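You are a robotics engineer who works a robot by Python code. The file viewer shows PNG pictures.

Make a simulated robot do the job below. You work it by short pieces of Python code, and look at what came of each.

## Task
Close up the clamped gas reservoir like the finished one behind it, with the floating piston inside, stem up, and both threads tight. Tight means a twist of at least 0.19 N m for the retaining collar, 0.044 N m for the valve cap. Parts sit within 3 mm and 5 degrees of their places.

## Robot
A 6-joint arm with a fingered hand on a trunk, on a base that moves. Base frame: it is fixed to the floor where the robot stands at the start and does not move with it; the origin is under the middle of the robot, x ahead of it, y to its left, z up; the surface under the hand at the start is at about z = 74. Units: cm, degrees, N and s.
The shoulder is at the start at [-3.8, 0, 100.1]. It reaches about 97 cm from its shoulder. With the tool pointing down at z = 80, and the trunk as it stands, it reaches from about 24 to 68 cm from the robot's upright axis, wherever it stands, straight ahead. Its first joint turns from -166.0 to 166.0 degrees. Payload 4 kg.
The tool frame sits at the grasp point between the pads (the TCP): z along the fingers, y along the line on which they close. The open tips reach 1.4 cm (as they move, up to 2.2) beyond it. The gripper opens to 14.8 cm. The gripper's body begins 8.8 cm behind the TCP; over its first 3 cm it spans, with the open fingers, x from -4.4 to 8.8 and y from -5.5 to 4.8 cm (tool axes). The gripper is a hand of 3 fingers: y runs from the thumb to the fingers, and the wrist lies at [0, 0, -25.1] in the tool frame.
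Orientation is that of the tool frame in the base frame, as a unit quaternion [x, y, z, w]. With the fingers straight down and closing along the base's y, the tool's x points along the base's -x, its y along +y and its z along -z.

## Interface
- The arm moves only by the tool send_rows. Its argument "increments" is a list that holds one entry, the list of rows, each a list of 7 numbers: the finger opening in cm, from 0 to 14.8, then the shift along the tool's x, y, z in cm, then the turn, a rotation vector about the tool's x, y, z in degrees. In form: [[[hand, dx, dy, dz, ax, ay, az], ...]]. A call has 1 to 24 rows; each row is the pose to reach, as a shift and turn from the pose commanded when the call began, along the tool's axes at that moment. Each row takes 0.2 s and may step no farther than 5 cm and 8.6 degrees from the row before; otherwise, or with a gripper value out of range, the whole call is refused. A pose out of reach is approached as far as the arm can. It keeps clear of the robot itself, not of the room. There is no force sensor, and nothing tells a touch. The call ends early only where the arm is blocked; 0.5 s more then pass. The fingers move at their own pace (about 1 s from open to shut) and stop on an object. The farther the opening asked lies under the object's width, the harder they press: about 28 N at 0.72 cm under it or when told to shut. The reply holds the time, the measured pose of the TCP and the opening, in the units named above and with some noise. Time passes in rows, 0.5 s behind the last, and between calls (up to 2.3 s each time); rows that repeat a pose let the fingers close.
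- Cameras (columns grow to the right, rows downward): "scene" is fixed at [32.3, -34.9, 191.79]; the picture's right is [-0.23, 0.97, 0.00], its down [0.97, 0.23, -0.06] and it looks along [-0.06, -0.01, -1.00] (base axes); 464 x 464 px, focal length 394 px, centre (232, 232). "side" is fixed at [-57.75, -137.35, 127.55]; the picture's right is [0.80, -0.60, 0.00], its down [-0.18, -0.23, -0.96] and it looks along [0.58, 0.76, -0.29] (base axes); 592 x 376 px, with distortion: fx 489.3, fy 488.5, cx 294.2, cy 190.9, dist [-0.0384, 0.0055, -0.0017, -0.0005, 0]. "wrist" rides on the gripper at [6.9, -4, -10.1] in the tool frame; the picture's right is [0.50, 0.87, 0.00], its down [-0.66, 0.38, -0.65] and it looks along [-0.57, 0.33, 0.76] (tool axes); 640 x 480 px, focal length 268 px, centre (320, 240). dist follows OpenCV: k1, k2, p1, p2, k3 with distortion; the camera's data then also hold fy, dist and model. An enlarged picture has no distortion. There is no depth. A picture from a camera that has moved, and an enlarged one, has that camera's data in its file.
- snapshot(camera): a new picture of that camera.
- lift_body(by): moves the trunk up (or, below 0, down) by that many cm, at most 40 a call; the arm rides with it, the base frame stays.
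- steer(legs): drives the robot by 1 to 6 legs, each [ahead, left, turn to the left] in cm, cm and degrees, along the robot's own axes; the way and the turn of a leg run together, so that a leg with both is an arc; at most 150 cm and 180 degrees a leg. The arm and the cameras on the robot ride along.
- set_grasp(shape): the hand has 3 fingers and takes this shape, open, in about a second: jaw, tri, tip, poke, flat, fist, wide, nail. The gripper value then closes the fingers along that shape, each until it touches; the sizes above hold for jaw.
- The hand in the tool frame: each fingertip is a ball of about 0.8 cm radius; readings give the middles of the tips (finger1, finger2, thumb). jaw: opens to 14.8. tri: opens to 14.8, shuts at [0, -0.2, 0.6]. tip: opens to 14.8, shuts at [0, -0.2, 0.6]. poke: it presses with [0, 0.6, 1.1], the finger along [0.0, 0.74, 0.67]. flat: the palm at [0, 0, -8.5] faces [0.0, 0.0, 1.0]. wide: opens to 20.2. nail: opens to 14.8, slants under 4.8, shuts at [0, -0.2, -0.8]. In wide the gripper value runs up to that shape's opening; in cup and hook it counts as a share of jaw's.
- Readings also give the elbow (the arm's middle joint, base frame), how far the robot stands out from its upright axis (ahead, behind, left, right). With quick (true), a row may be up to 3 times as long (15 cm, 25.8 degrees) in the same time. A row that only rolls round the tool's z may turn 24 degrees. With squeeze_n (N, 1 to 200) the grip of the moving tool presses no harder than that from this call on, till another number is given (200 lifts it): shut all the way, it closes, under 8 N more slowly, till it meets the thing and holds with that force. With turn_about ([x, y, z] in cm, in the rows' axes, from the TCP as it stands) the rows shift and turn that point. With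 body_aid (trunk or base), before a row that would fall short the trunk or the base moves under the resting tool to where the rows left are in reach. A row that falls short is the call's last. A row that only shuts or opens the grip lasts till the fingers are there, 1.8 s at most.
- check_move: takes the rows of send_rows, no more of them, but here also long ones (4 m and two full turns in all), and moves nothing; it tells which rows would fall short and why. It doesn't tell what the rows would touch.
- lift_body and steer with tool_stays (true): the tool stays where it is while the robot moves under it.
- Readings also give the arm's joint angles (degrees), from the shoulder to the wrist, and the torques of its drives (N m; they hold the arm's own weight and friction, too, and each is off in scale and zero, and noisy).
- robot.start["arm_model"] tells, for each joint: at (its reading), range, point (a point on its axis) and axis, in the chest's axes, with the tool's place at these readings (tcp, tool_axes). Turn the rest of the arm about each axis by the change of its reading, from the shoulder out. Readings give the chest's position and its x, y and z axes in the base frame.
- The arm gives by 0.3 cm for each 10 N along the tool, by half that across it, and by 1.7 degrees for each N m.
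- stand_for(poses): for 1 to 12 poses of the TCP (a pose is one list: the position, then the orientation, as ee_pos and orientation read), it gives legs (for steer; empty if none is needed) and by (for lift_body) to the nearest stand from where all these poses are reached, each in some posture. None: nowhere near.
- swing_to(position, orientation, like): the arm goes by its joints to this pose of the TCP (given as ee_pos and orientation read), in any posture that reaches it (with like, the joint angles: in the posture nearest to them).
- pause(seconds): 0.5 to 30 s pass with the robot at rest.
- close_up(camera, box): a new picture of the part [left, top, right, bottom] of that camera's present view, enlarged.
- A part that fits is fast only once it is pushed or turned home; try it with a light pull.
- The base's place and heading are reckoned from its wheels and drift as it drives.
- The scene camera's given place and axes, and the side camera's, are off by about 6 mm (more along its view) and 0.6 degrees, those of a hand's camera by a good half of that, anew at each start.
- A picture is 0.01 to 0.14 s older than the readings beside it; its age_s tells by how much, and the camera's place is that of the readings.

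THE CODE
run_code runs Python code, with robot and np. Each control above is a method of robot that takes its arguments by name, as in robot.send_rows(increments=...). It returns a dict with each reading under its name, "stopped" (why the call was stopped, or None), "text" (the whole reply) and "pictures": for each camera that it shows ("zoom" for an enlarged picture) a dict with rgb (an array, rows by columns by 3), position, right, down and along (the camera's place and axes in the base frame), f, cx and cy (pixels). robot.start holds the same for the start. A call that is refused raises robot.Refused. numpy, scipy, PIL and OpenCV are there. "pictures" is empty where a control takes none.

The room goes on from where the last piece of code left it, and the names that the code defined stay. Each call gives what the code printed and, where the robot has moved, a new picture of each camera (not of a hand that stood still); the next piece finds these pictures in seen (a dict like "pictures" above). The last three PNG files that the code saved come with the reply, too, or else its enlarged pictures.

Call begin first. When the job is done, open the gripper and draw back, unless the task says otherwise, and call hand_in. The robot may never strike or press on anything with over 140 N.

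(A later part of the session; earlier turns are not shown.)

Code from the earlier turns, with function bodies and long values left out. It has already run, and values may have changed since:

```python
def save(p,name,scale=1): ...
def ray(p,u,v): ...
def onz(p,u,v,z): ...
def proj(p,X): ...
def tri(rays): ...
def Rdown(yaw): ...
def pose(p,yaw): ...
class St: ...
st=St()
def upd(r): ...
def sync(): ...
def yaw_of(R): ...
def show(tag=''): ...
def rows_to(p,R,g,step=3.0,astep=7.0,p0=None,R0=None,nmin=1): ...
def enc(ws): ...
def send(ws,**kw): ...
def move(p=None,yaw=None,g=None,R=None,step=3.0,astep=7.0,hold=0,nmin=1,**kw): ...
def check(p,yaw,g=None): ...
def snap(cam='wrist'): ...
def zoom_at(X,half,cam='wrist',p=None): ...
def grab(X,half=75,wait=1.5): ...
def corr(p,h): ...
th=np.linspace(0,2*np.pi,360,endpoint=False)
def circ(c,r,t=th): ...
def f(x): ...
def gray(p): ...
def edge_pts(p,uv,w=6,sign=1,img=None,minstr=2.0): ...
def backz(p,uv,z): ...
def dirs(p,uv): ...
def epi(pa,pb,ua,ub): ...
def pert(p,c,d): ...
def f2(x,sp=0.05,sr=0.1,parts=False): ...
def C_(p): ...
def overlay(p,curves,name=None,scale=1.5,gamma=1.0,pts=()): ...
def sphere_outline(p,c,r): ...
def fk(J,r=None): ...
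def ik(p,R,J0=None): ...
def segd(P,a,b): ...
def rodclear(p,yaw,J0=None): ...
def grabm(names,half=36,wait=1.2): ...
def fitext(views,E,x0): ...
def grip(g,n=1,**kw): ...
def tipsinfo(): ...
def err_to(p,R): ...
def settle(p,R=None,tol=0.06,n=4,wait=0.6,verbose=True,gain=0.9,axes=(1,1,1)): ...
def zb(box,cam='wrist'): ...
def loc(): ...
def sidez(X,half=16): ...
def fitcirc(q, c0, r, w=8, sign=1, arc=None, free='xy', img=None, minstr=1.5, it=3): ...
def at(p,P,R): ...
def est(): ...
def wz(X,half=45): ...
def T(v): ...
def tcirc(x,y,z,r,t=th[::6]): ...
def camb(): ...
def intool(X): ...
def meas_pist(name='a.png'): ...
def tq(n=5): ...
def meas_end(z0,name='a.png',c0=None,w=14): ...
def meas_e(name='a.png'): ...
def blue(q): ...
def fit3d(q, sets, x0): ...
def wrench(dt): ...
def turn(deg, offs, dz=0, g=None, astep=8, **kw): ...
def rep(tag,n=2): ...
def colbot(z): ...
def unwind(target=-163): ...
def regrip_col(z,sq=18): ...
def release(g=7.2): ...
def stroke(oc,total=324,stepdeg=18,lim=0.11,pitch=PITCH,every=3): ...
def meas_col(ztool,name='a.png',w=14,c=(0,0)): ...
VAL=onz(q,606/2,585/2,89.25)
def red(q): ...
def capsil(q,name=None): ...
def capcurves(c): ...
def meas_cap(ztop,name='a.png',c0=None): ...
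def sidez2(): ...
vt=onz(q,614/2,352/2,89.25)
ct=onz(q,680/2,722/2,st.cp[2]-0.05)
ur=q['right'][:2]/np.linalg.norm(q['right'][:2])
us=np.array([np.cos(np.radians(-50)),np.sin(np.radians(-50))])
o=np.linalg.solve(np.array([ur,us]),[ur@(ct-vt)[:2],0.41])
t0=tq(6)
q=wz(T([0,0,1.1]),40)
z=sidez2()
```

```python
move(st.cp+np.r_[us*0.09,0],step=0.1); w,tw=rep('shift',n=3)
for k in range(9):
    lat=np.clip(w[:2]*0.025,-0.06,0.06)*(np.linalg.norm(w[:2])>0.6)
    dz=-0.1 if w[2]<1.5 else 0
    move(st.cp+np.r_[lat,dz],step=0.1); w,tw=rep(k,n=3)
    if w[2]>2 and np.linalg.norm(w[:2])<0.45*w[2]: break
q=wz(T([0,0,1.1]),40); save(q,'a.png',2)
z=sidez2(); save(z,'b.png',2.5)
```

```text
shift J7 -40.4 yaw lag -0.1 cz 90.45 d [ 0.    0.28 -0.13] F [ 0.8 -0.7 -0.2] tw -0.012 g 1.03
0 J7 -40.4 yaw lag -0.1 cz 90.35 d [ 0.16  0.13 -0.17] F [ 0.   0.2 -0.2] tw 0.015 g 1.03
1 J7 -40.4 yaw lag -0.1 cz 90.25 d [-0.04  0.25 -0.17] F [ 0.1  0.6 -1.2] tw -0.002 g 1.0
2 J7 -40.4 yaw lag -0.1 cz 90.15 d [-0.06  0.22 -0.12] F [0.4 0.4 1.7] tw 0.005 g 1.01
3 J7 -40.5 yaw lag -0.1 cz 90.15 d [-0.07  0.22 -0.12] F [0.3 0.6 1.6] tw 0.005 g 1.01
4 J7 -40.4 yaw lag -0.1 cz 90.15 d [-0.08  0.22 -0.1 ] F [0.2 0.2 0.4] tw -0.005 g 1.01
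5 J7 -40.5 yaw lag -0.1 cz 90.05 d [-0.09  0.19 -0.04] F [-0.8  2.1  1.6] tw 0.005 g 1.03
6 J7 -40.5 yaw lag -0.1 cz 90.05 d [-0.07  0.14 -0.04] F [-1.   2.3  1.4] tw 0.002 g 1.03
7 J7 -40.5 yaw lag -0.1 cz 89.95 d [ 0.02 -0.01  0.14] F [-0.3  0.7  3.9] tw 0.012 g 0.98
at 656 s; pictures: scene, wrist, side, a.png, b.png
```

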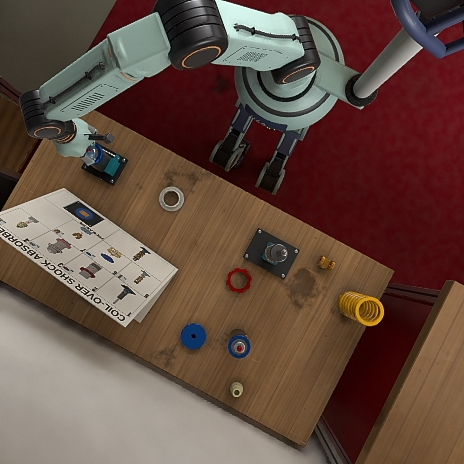

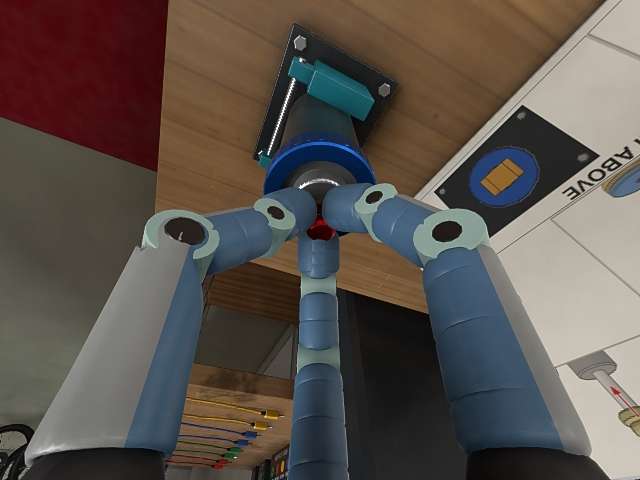

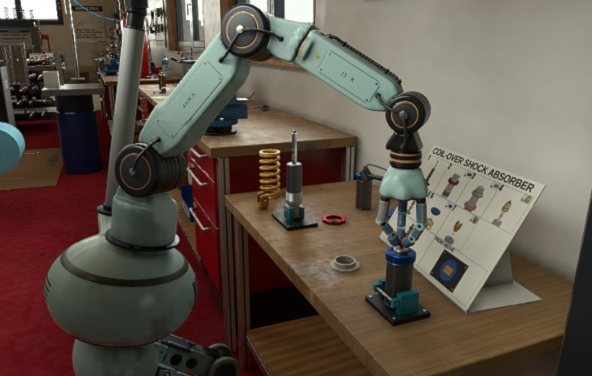

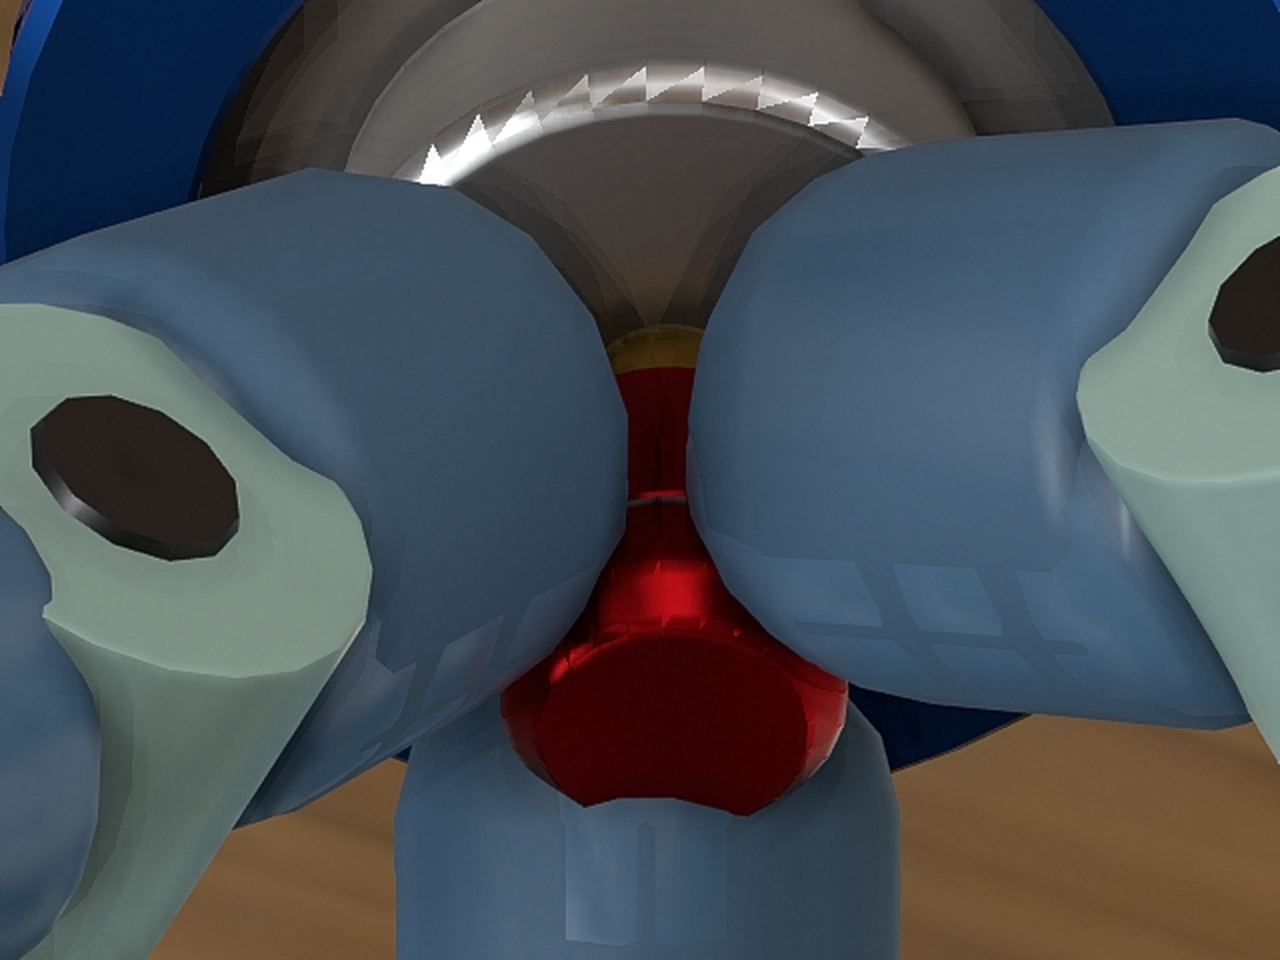

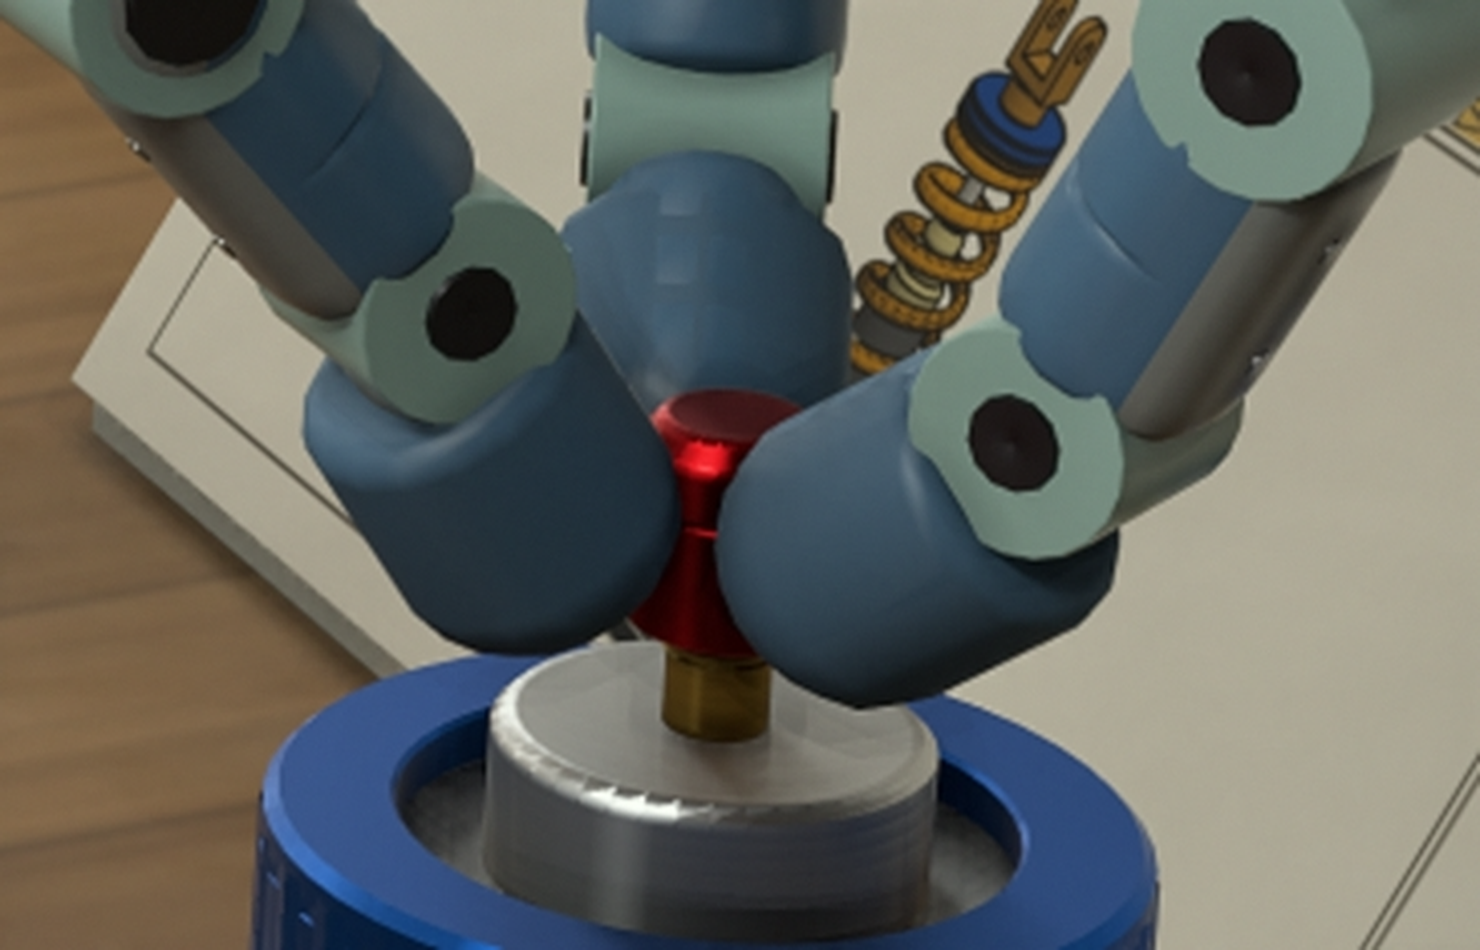

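```python
ct=onz(q,675/2,722/2,st.cp[2]+0.15); oc=intool(ct)[:2]; print(oc)
def capstroke(oc,total,stepdeg=20,pitch=0.09,lim=0.045,fz=(0.3,3.0),n=3):
    done=0; log=[]
    while done<total-1:
        d=min(stepdeg,total-done); turn(d,oc,dz=-pitch*d/360); done+=d
        w,tw=rep('turn %d'%done,n=n); log.append((done,tw))
        if tw>lim: return done,True,log
        lat=np.clip(w[:2]*0.015,-0.05,0.05)*(np.linalg.norm(w[:2])>1.2); dz=-0.04 if w[2]<fz[0] else (0.03 if w[2]>fz[1] else 0)
        st.pend=np.r_[lat,dz]
        if np.any(st.pend): move(st.cp+st.pend)
    return done,False,log
res=capstroke(oc,120); print(res[:2])
q=wz(T([0,0,1.1]),40); save(q,'a.png',2)
z=sidez2(); save(z,'b.png',2.5)
```

```text
[-0.107  0.221]
turn 20 J7 -20.6 yaw lag 0.2 cz 89.95 d [-0.03  0.08 -0.06] F [ 1.9 -1.7  2.6] tw 0.008 g 1.0
turn 40 J7 -0.4 yaw lag -0.1 cz 89.94 d [-0.01  0.09  0.05] F [ 1.3 -0.5  0.9] tw -0.002 g 0.99
turn 60 J7 19.9 yaw lag -0.1 cz 89.94 d [0.04 0.08 0.07] F [ 1.6 -0.7  2.5] tw 0.018 g 1.04
turn 80 J7 39.9 yaw lag 0.0 cz 89.93 d [-0.02  0.13  0.04] F [-0.1 -2.   2.9] tw 0.015 g 1.04
turn 100 J7 60.3 yaw lag -0.3 cz 89.93 d [-0.    0.04  0.05] F [ 0.9 -1.3  2.8] tw 0.012 g 0.95
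turn 120 J7 79.9 yaw lag 0.2 cz 89.92 d [-0.01  0.12 -0.13] F [ 0.4 -1.   0.5] tw -0.012 g 0.96
(120, False)
at 673 s; pictures: scene, wrist, side, a.png, b.png
```

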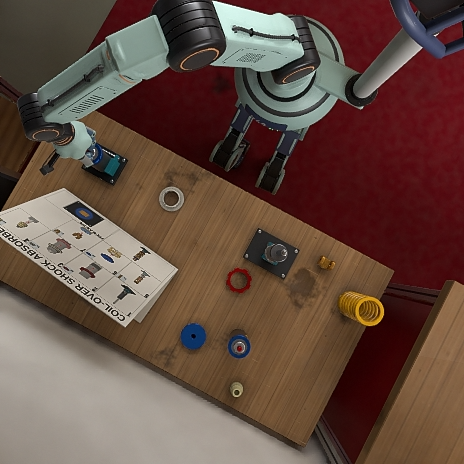

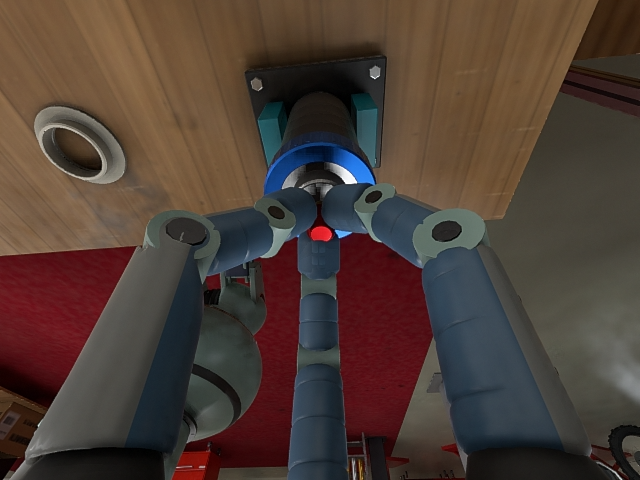

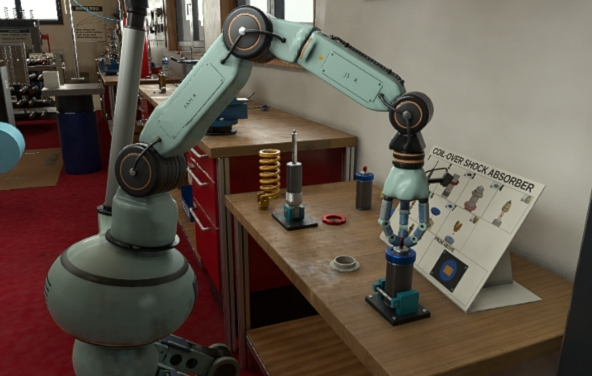

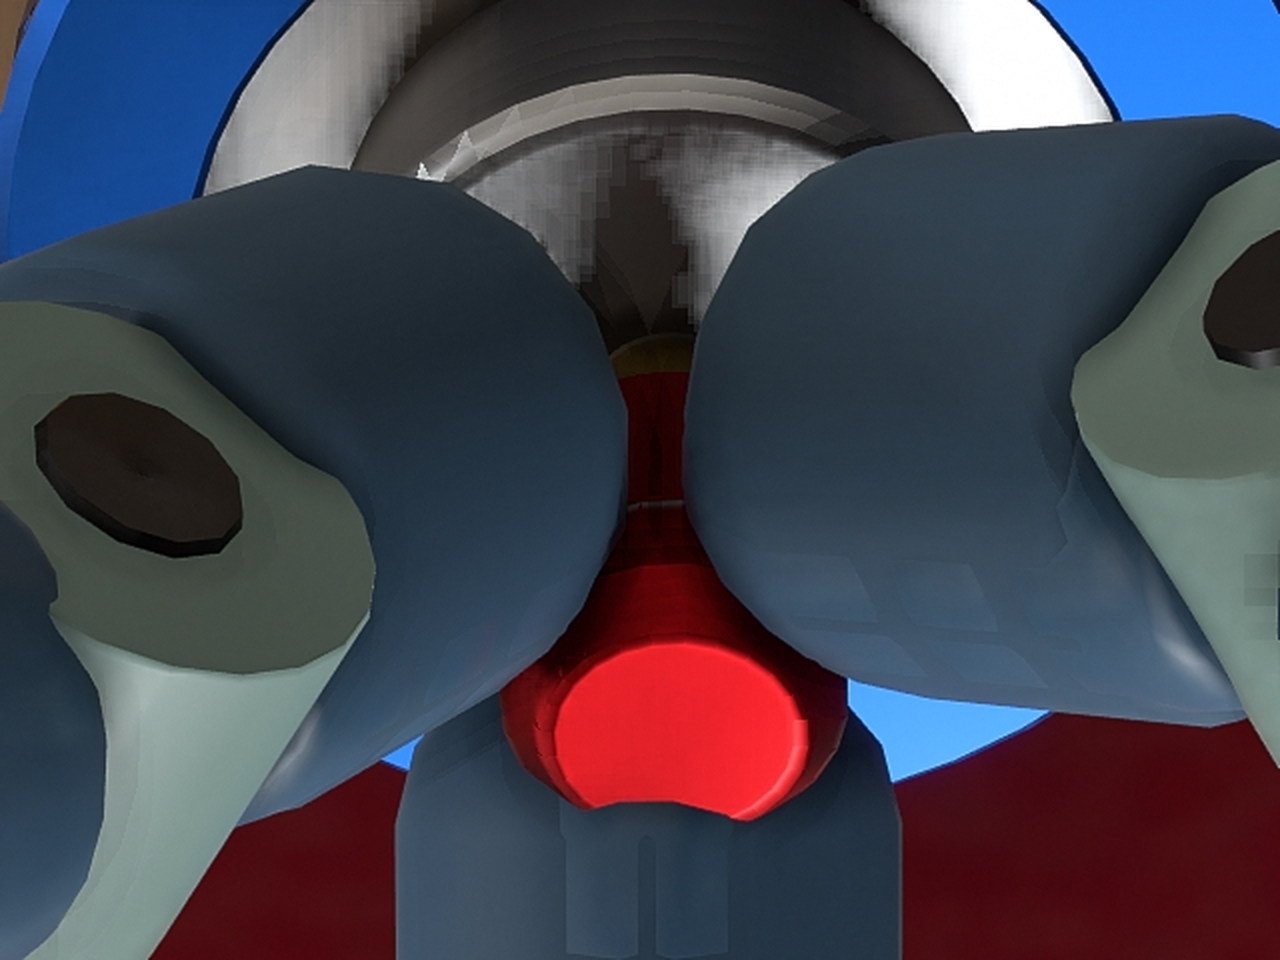

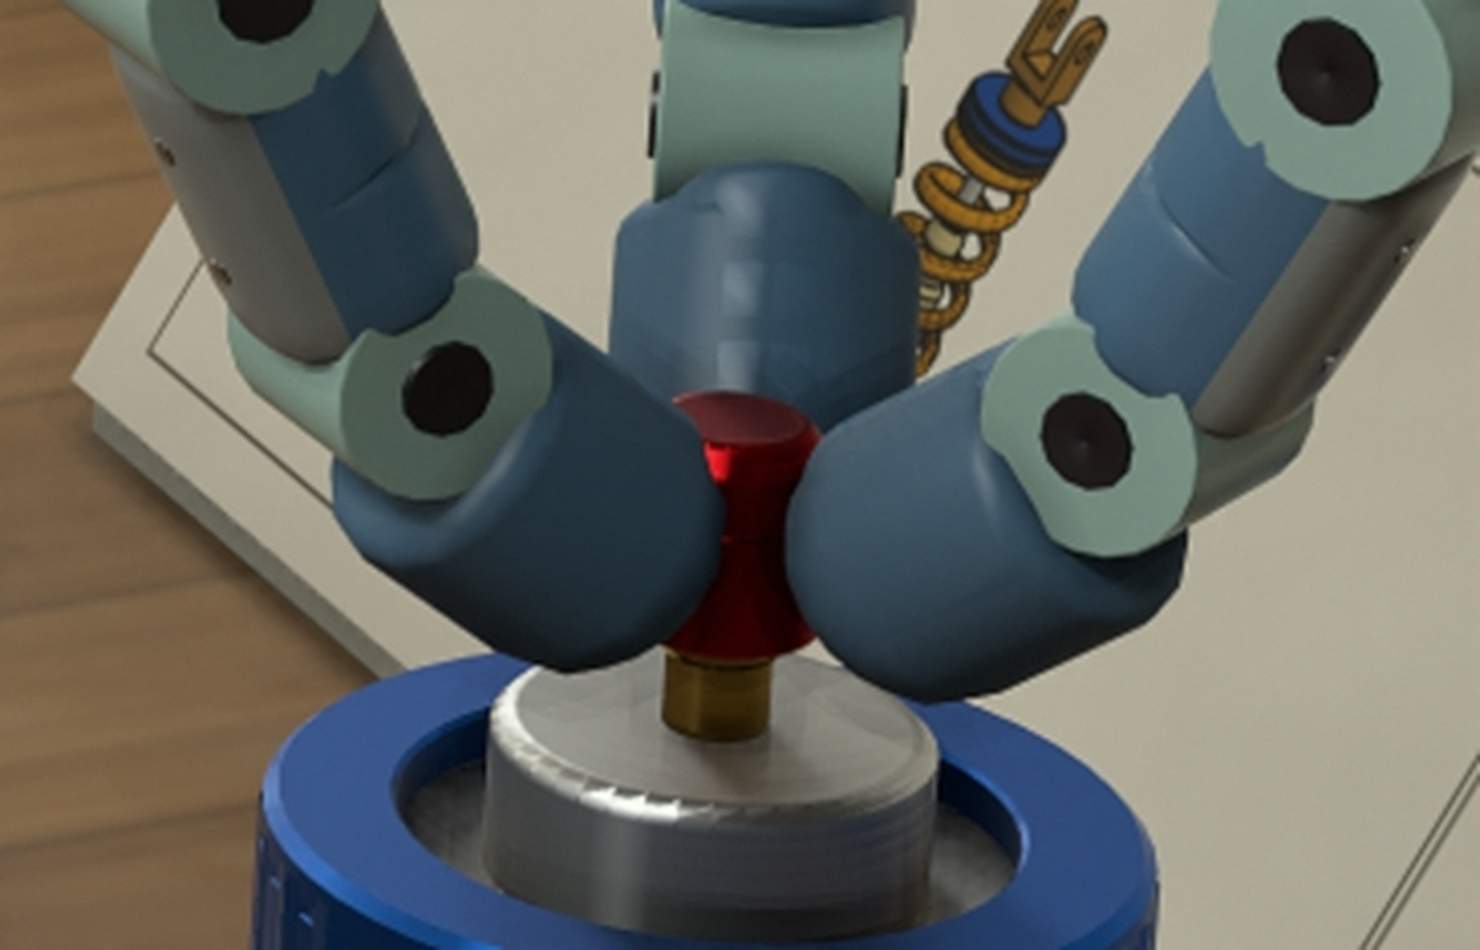

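```python
res=capstroke(oc,80,pitch=0.08); print(res[:2])
CV=st.cp+st.cR.apply(np.r_[oc,0]); print('centre',CV)
move(st.cp+[0,0,0.05]); grip(3.0,3); rep('open')
move([CV[0],CV[1],st.cp[2]]); turn(-80,[0,0],astep=16); upd(robot.pause(seconds=0.5))
def capheight(z):
    m=(red(z)>12).astype(np.uint8)[120:330,230:350]; ys=np.where(m[:,45:75].sum(1)>8)[0]; return 120+ys.min(),120+ys.max()
z=sidez2(); save(z,'b.png',2.5); print(capheight(z))
c=meas_cap(90.13)
```

```text
turn 20 J7 100.1 yaw lag 0.0 cz 89.92 d [-0.01  0.04  0.08] F [ 1.1 -1.2  1.9] tw -0.022 g 1.04
turn 40 J7 120.0 yaw lag -0.1 cz 89.91 d [-0.04  0.01 -0.18] F [-0.8 -1.6  2. ] tw 0.015 g 1.03
turn 60 J7 139.7 yaw lag -0.0 cz 89.91 d [-0.03 -0.06  0.13] F [-1.6  1.7 -0.5] tw 0.015 g 1.03
turn 80 J7 159.6 yaw lag -0.0 cz 89.86 d [-0.08  0.1  -0.  ] F [-0.9 -0.7  2.2] tw 0.008 g 1.08
(80, False)
centre [ 13.476 -77.728  89.862]
open J7 159.5 yaw lag 0.2 cz 89.91 d [-0.07 -0.12 -0.03] F [ 0.1 -0.3 -0.1] tw 0.000 g 3.0
(np.int64(162), np.int64(264))
cap [ 12.899 -77.499  90.13 ] [ 233.5 -233.7   48.5  -76.1] tool [-0.546  0.294 -0.218]
at 689 s; pictures: scene, wrist, side, b.png, a.png
```

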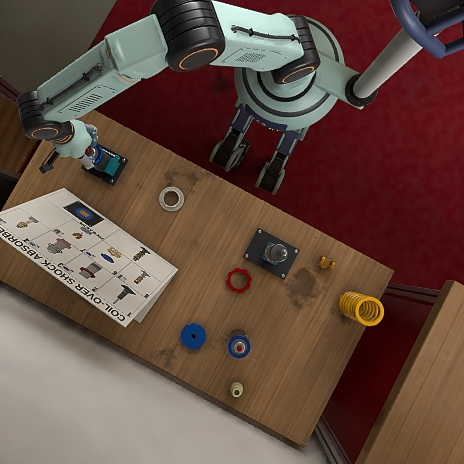

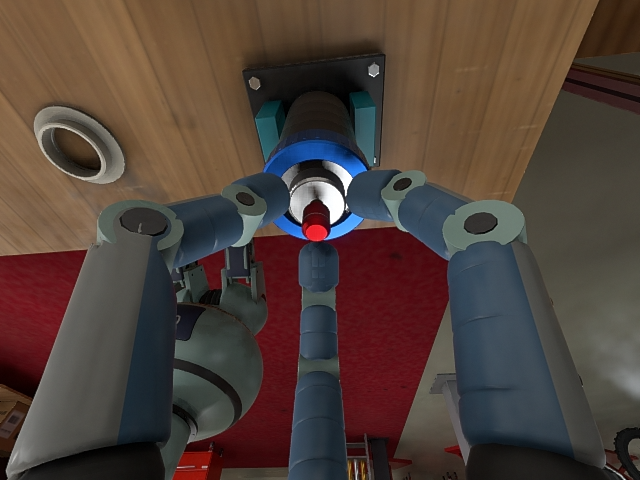

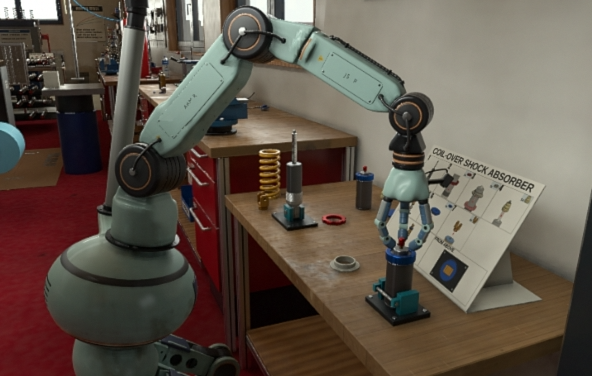

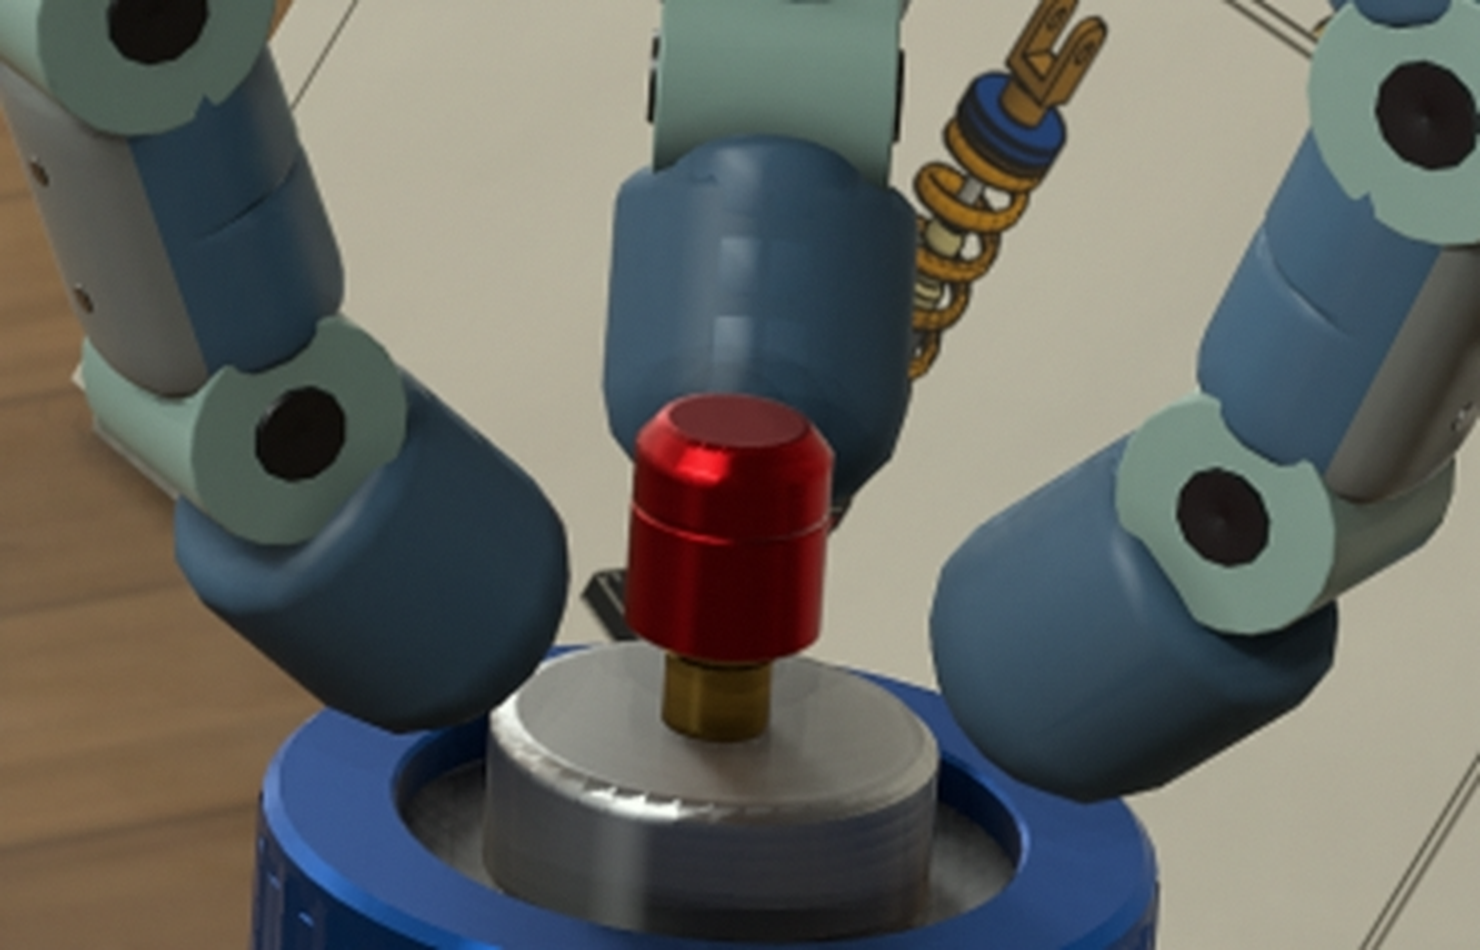

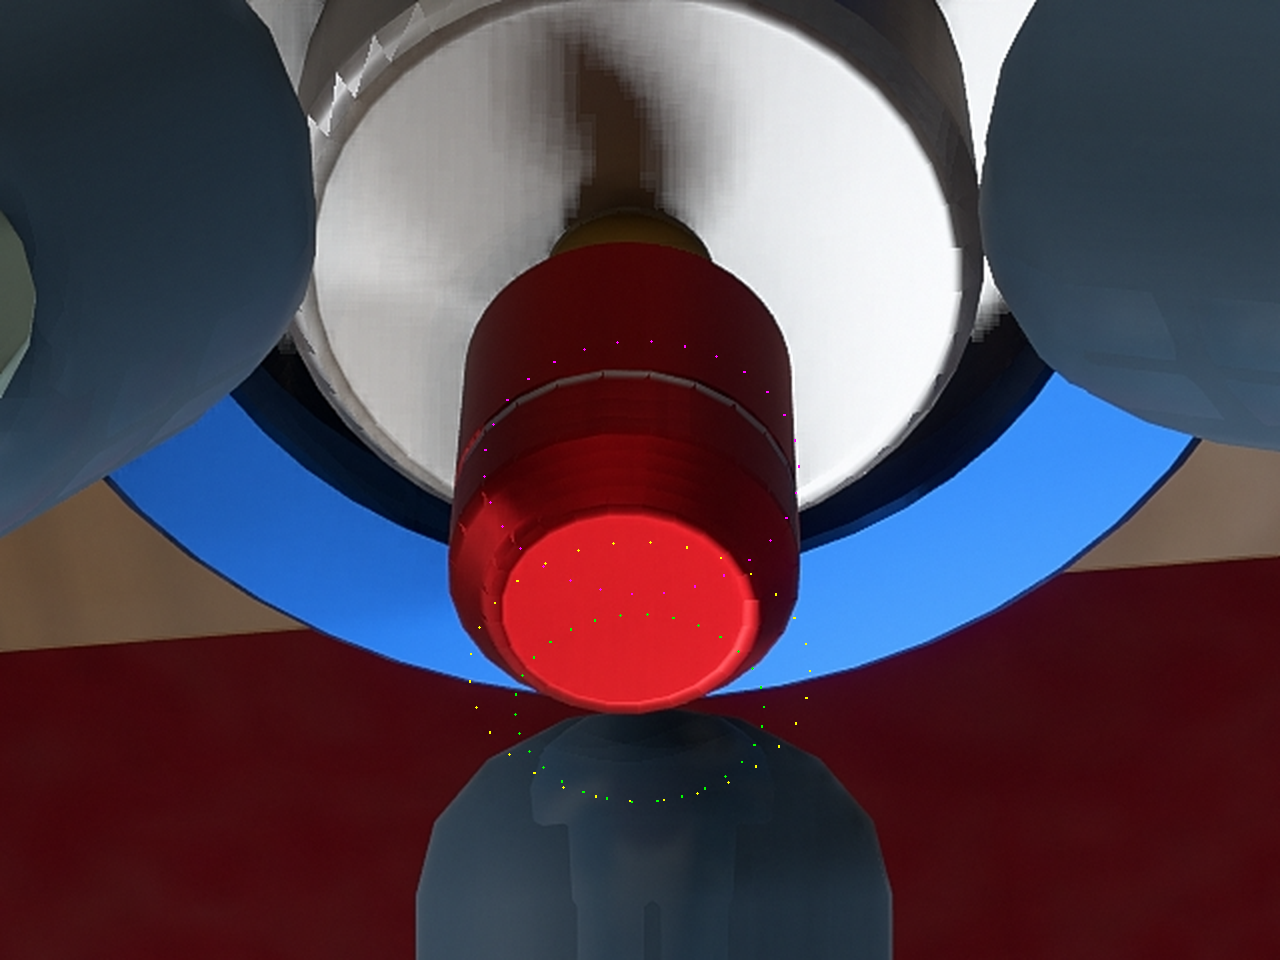

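```python
def capheight(z):
    m=(red(z)>8).astype(np.uint8)[140:330,285:300]; ys=np.where(m.sum(1)>8)[0]; return 140+ys.min(),140+ys.max()
def regrip_cap(z,sq=10):
    global t0
    unwind(); move([CV[0],CV[1],z],step=0.2); t0=tq(8)
    grip(0,1,squeeze_n=5); grip(0,2); grip(0,2,squeeze_n=sq); rep('gripped',n=3)
    q=wz(T([0,0,1.1]),40); save(q,'a.png',1.5)
def endstroke(oc):
    global CV
    move(st.cp+[0,0,0.04]); grip(3.0,3)
    move([CV[0],CV[1],st.cp[2]]); turn(80-st.r['joint angles'][6],[0,0],astep=16); upd(robot.pause(seconds=0.5))
    z=sidez2(); save(z,'b.png',2.5); print('cap rows',capheight(z)); return z
print(capheight(z))
regrip_cap(90.0); oc=np.array([-0.03,0.08]); move(st.cp+[0,0,-0.05])
res=capstroke(oc,322,stepdeg=23,pitch=0.08,lim=0.04,fz=(-0.5,3)); print(res[:2], st.cp+st.cR.apply(np.r_[oc,0]))
if not res[1]: z=endstroke(oc)
```

```text
(np.int64(160), np.int64(264))
gripped J7 -162.7 yaw lag -0.1 cz 90.00 d [-0.06  0.09 -0.02] F [-0.4 -1.1 -0.4] tw 0.007 g 0.83
turn 23 J7 -140.1 yaw lag 0.2 cz 89.94 d [ 0.06  0.17 -0.04] F [-0.5 -0.1 -1.7] tw -0.013 g 0.84
turn 46 J7 -116.8 yaw lag -0.1 cz 89.90 d [ 0.18  0.13 -0.06] F [-3.  -0.6 -0.2] tw 0.014 g 0.78
turn 69 J7 -94.0 yaw lag -0.1 cz 89.89 d [-0.01  0.09 -0.07] F [-0.5  0.3  1.5] tw -0.003 g 0.73
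turn 92 J7 -71.0 yaw lag 0.0 cz 89.89 d [ 0.    0.08 -0.16] F [-0.3  1.5  1.6] tw -0.010 g 0.77
turn 115 J7 -47.9 yaw lag 0.1 cz 89.88 d [ 0.16  0.1  -0.02] F [-1.2 -0.4 -0.3] tw 0.014 g 0.84
turn 138 J7 -24.8 yaw lag -0.2 cz 89.88 d [-0.07 -0.01 -0.14] F [2.3 0.6 0.7] tw -0.013 g 0.76
turn 161 J7 -1.5 yaw lag -0.3 cz 89.87 d [-0.06  0.06 -0.11] F [-0.  -0.5  0.1] tw -0.020 g 0.75
turn 184 J7 21.3 yaw lag -0.1 cz 89.87 d [-0.17  0.04 -0.08] F [ 0.8 -2.   0.1] tw 0.004 g 0.74
turn 207 J7 44.2 yaw lag 0.0 cz 89.86 d [ 0.05  0.07 -0.12] F [-0.5 -1.4  0.1] tw 0.000 g 0.78
turn 230 J7 67.1 yaw lag 0.1 cz 89.86 d [ 0.04  0.06 -0.12] F [ 0.2 -0.7  0.3] tw -0.003 g 0.76
turn 253 J7 90.3 yaw lag -0.1 cz 89.85 d [-0.03  0.12 -0.07] F [-1.1 -0.8 -0.3] tw -0.010 g 0.85
turn 276 J7 112.9 yaw lag 0.2 cz 89.85 d [ 0.04 -0.03 -0.06] F [-0.7 -0.8  0.3] tw 0.007 g 0.77
turn 299 J7 136.1 yaw lag -0.0 cz 89.84 d [ 0.08 -0.02 -0.07] F [-2.1 -1.6 -0.8] tw 0.004 g 0.75
turn 322 J7 158.7 yaw lag 0.2 cz 89.80 d [-0.03  0.16 -0.1 ] F [-0.6  1.1 -0.2] tw -0.006 g 0.74
(322, False) [ 13.404 -77.698  89.798]
cap rows (np.int64(164), np.int64(268))
at 747 s; pictures: scene, wrist, side, a.png, b.png
```

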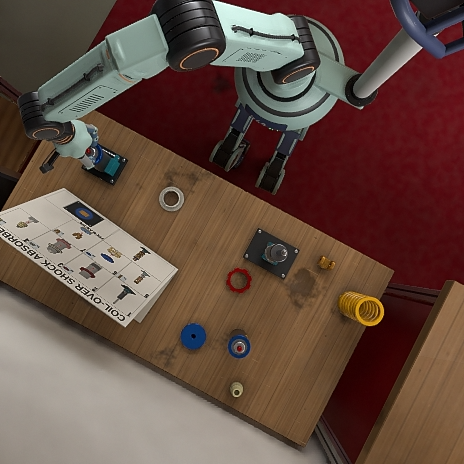

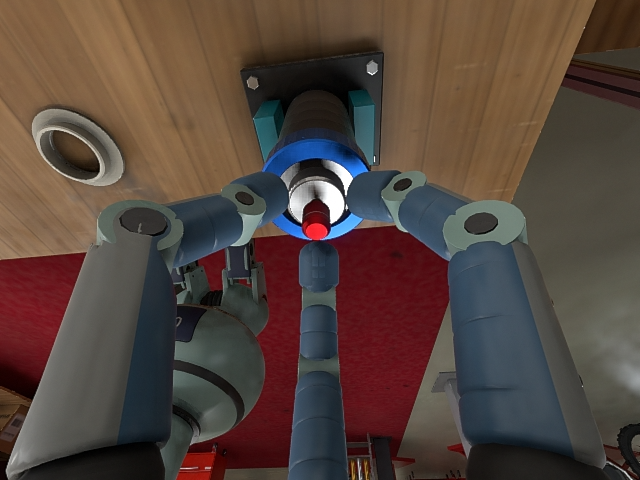

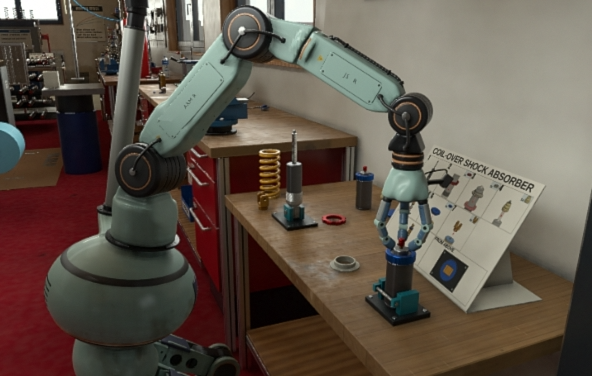

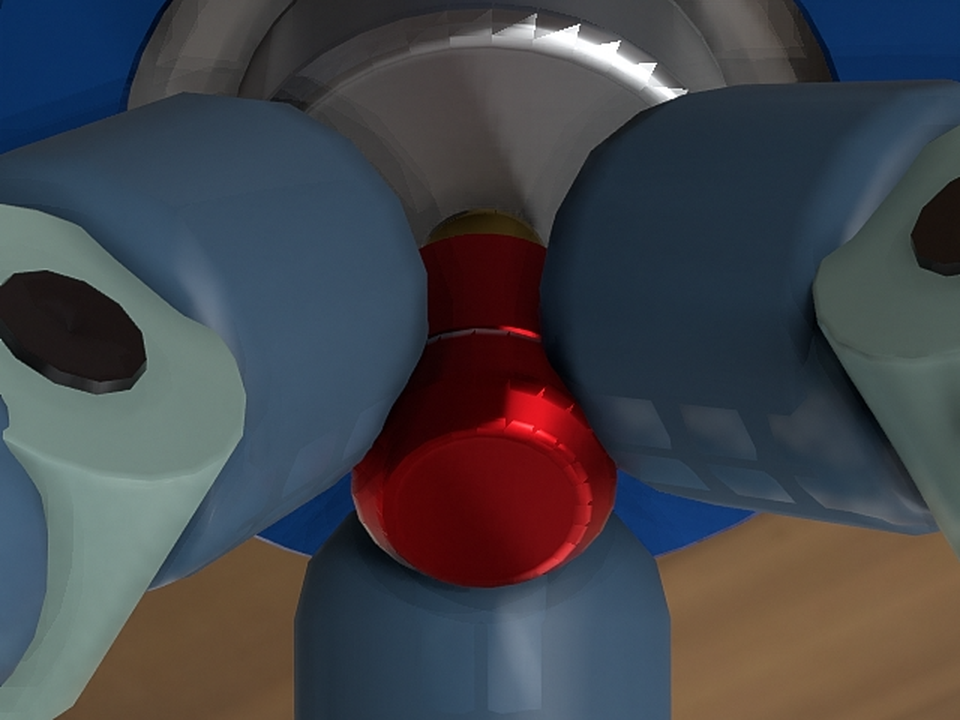

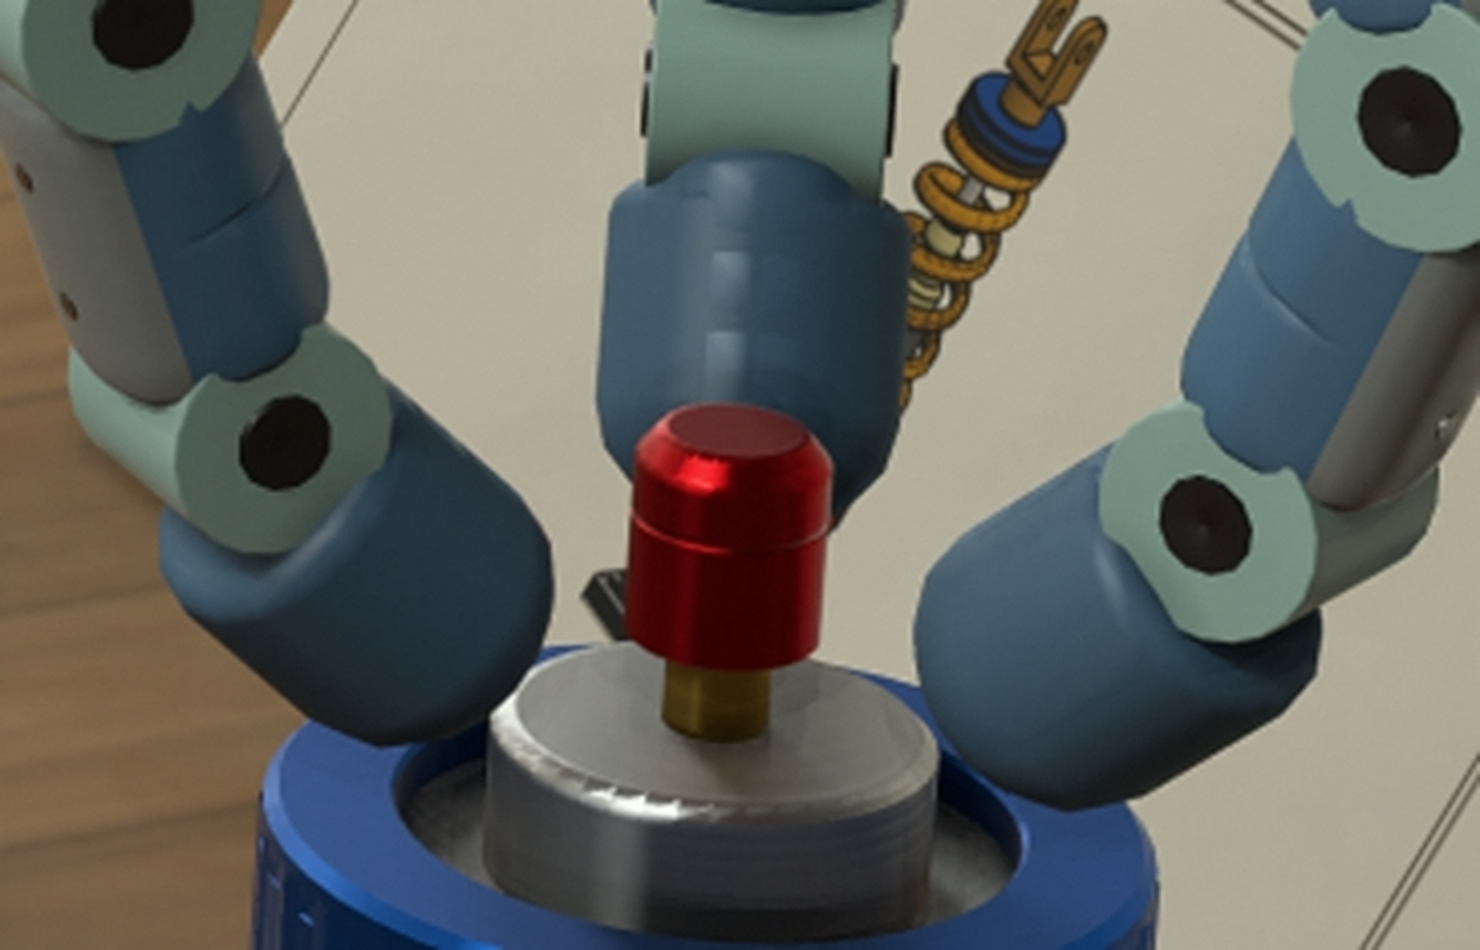

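```python
CV=np.array([13.43,-77.71,0])
regrip_cap(89.92); move(st.cp+[0,0,-0.06])
res=capstroke(oc,322,stepdeg=16.1,pitch=0.08,lim=0.035,fz=(-1,3)); print(res[:2], st.cp+st.cR.apply(np.r_[oc,0]))
if not res[1]: z=endstroke(oc)
else: z=sidez2(); save(z,'b.png',2.5)
```

```text
gripped J7 -162.8 yaw lag -0.3 cz 89.92 d [ 0.02  0.05 -0.18] F [ 1.4 -1.3 -1. ] tw -0.009 g 0.74
turn 16 J7 -147.0 yaw lag -0.0 cz 89.86 d [ 0.04  0.03 -0.16] F [-0.4 -0.7  0.1] tw -0.016 g 0.74
turn 32 J7 -130.9 yaw lag -0.1 cz 89.85 d [-0.01  0.03 -0.09] F [ 0.9 -2.6  0.1] tw -0.006 g 0.73
turn 48 J7 -114.8 yaw lag -0.0 cz 89.85 d [-0.01  0.06 -0.04] F [ 0.8 -3.2 -2.2] tw -0.003 g 0.64
turn 64 J7 -98.6 yaw lag -0.1 cz 89.81 d [-0.05  0.08 -0.06] F [ 0.4 -3.1 -0.7] tw 0.011 g 0.78
turn 80 J7 -82.9 yaw lag 0.3 cz 89.80 d [-0.06  0.03 -0.14] F [ 0.1 -1.6  0.2] tw 0.004 g 0.74
turn 96 J7 -66.8 yaw lag -0.0 cz 89.80 d [-0.04  0.03 -0.16] F [-0.4 -0.4  0.2] tw -0.003 g 0.76
turn 112 J7 -50.2 yaw lag -0.2 cz 89.79 d [ 0.03  0.14 -0.08] F [-3.1 -0.3 -0.5] tw 0.014 g 0.75
turn 128 J7 -34.1 yaw lag -0.1 cz 89.79 d [ 0.01  0.15 -0.1 ] F [-2.8 -0.1 -0.3] tw 0.014 g 0.7
turn 144 J7 -18.7 yaw lag 0.2 cz 89.79 d [-0.1   0.06 -0.08] F [-0.3  0.4 -1.1] tw -0.003 g 0.77
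turn 160 J7 -2.3 yaw lag 0.1 cz 89.74 d [-0.01  0.16 -0.15] F [-1.6  0.9 -0.6] tw -0.003 g 0.73
turn 177 J7 13.7 yaw lag 0.2 cz 89.74 d [-0.04 -0.01 -0.16] F [-0.5  1.6 -1. ] tw -0.016 g 0.79
turn 193 J7 29.9 yaw lag 0.1 cz 89.74 d [-0.03  0.19 -0.19] F [ 0.   0.4 -0.1] tw -0.006 g 0.74
turn 209 J7 45.9 yaw lag 0.2 cz 89.73 d [-0.08  0.15 -0.1 ] F [-0.7  2.5 -0.8] tw 0.001 g 0.69
turn 225 J7 62.2 yaw lag -0.0 cz 89.73 d [-0.03  0.15 -0.11] F [-0.7  2.7 -0.6] tw -0.009 g 0.65
turn 241 J7 78.1 yaw lag 0.0 cz 89.73 d [ 0.02  0.17 -0.13] F [ 2.7  0.5 -0.1] tw 0.014 g 0.79
turn 257 J7 94.4 yaw lag -0.1 cz 89.72 d [ 0.02  0.1  -0.06] F [ 0.6  0.  -2.5] tw 0.001 g 0.65
turn 273 J7 110.2 yaw lag -0.1 cz 89.68 d [-0.01  0.09 -0.03] F [ 3.   0.8 -2.7] tw 0.007 g 0.62
turn 289 J7 126.7 yaw lag -0.1 cz 89.64 d [0.05 0.16 0.05] F [ 0.5  0.1 -1. ] tw -0.013 g 0.72
turn 305 J7 142.8 yaw lag -0.3 cz 89.59 d [0.01 0.16 0.05] F [ 2.9  0.4 -0.6] tw 0.011 g 0.76
turn 322 J7 158.6 yaw lag -0.1 cz 89.59 d [0.04 0.   0.04] F [ 2.6 -0.2 -2.1] tw 0.004 g 0.68
(322.0, False) [ 13.501 -77.651  89.548]
cap rows (np.int64(167), np.int64(272))
at 823 s; pictures: scene, wrist, side, a.png, b.png
```

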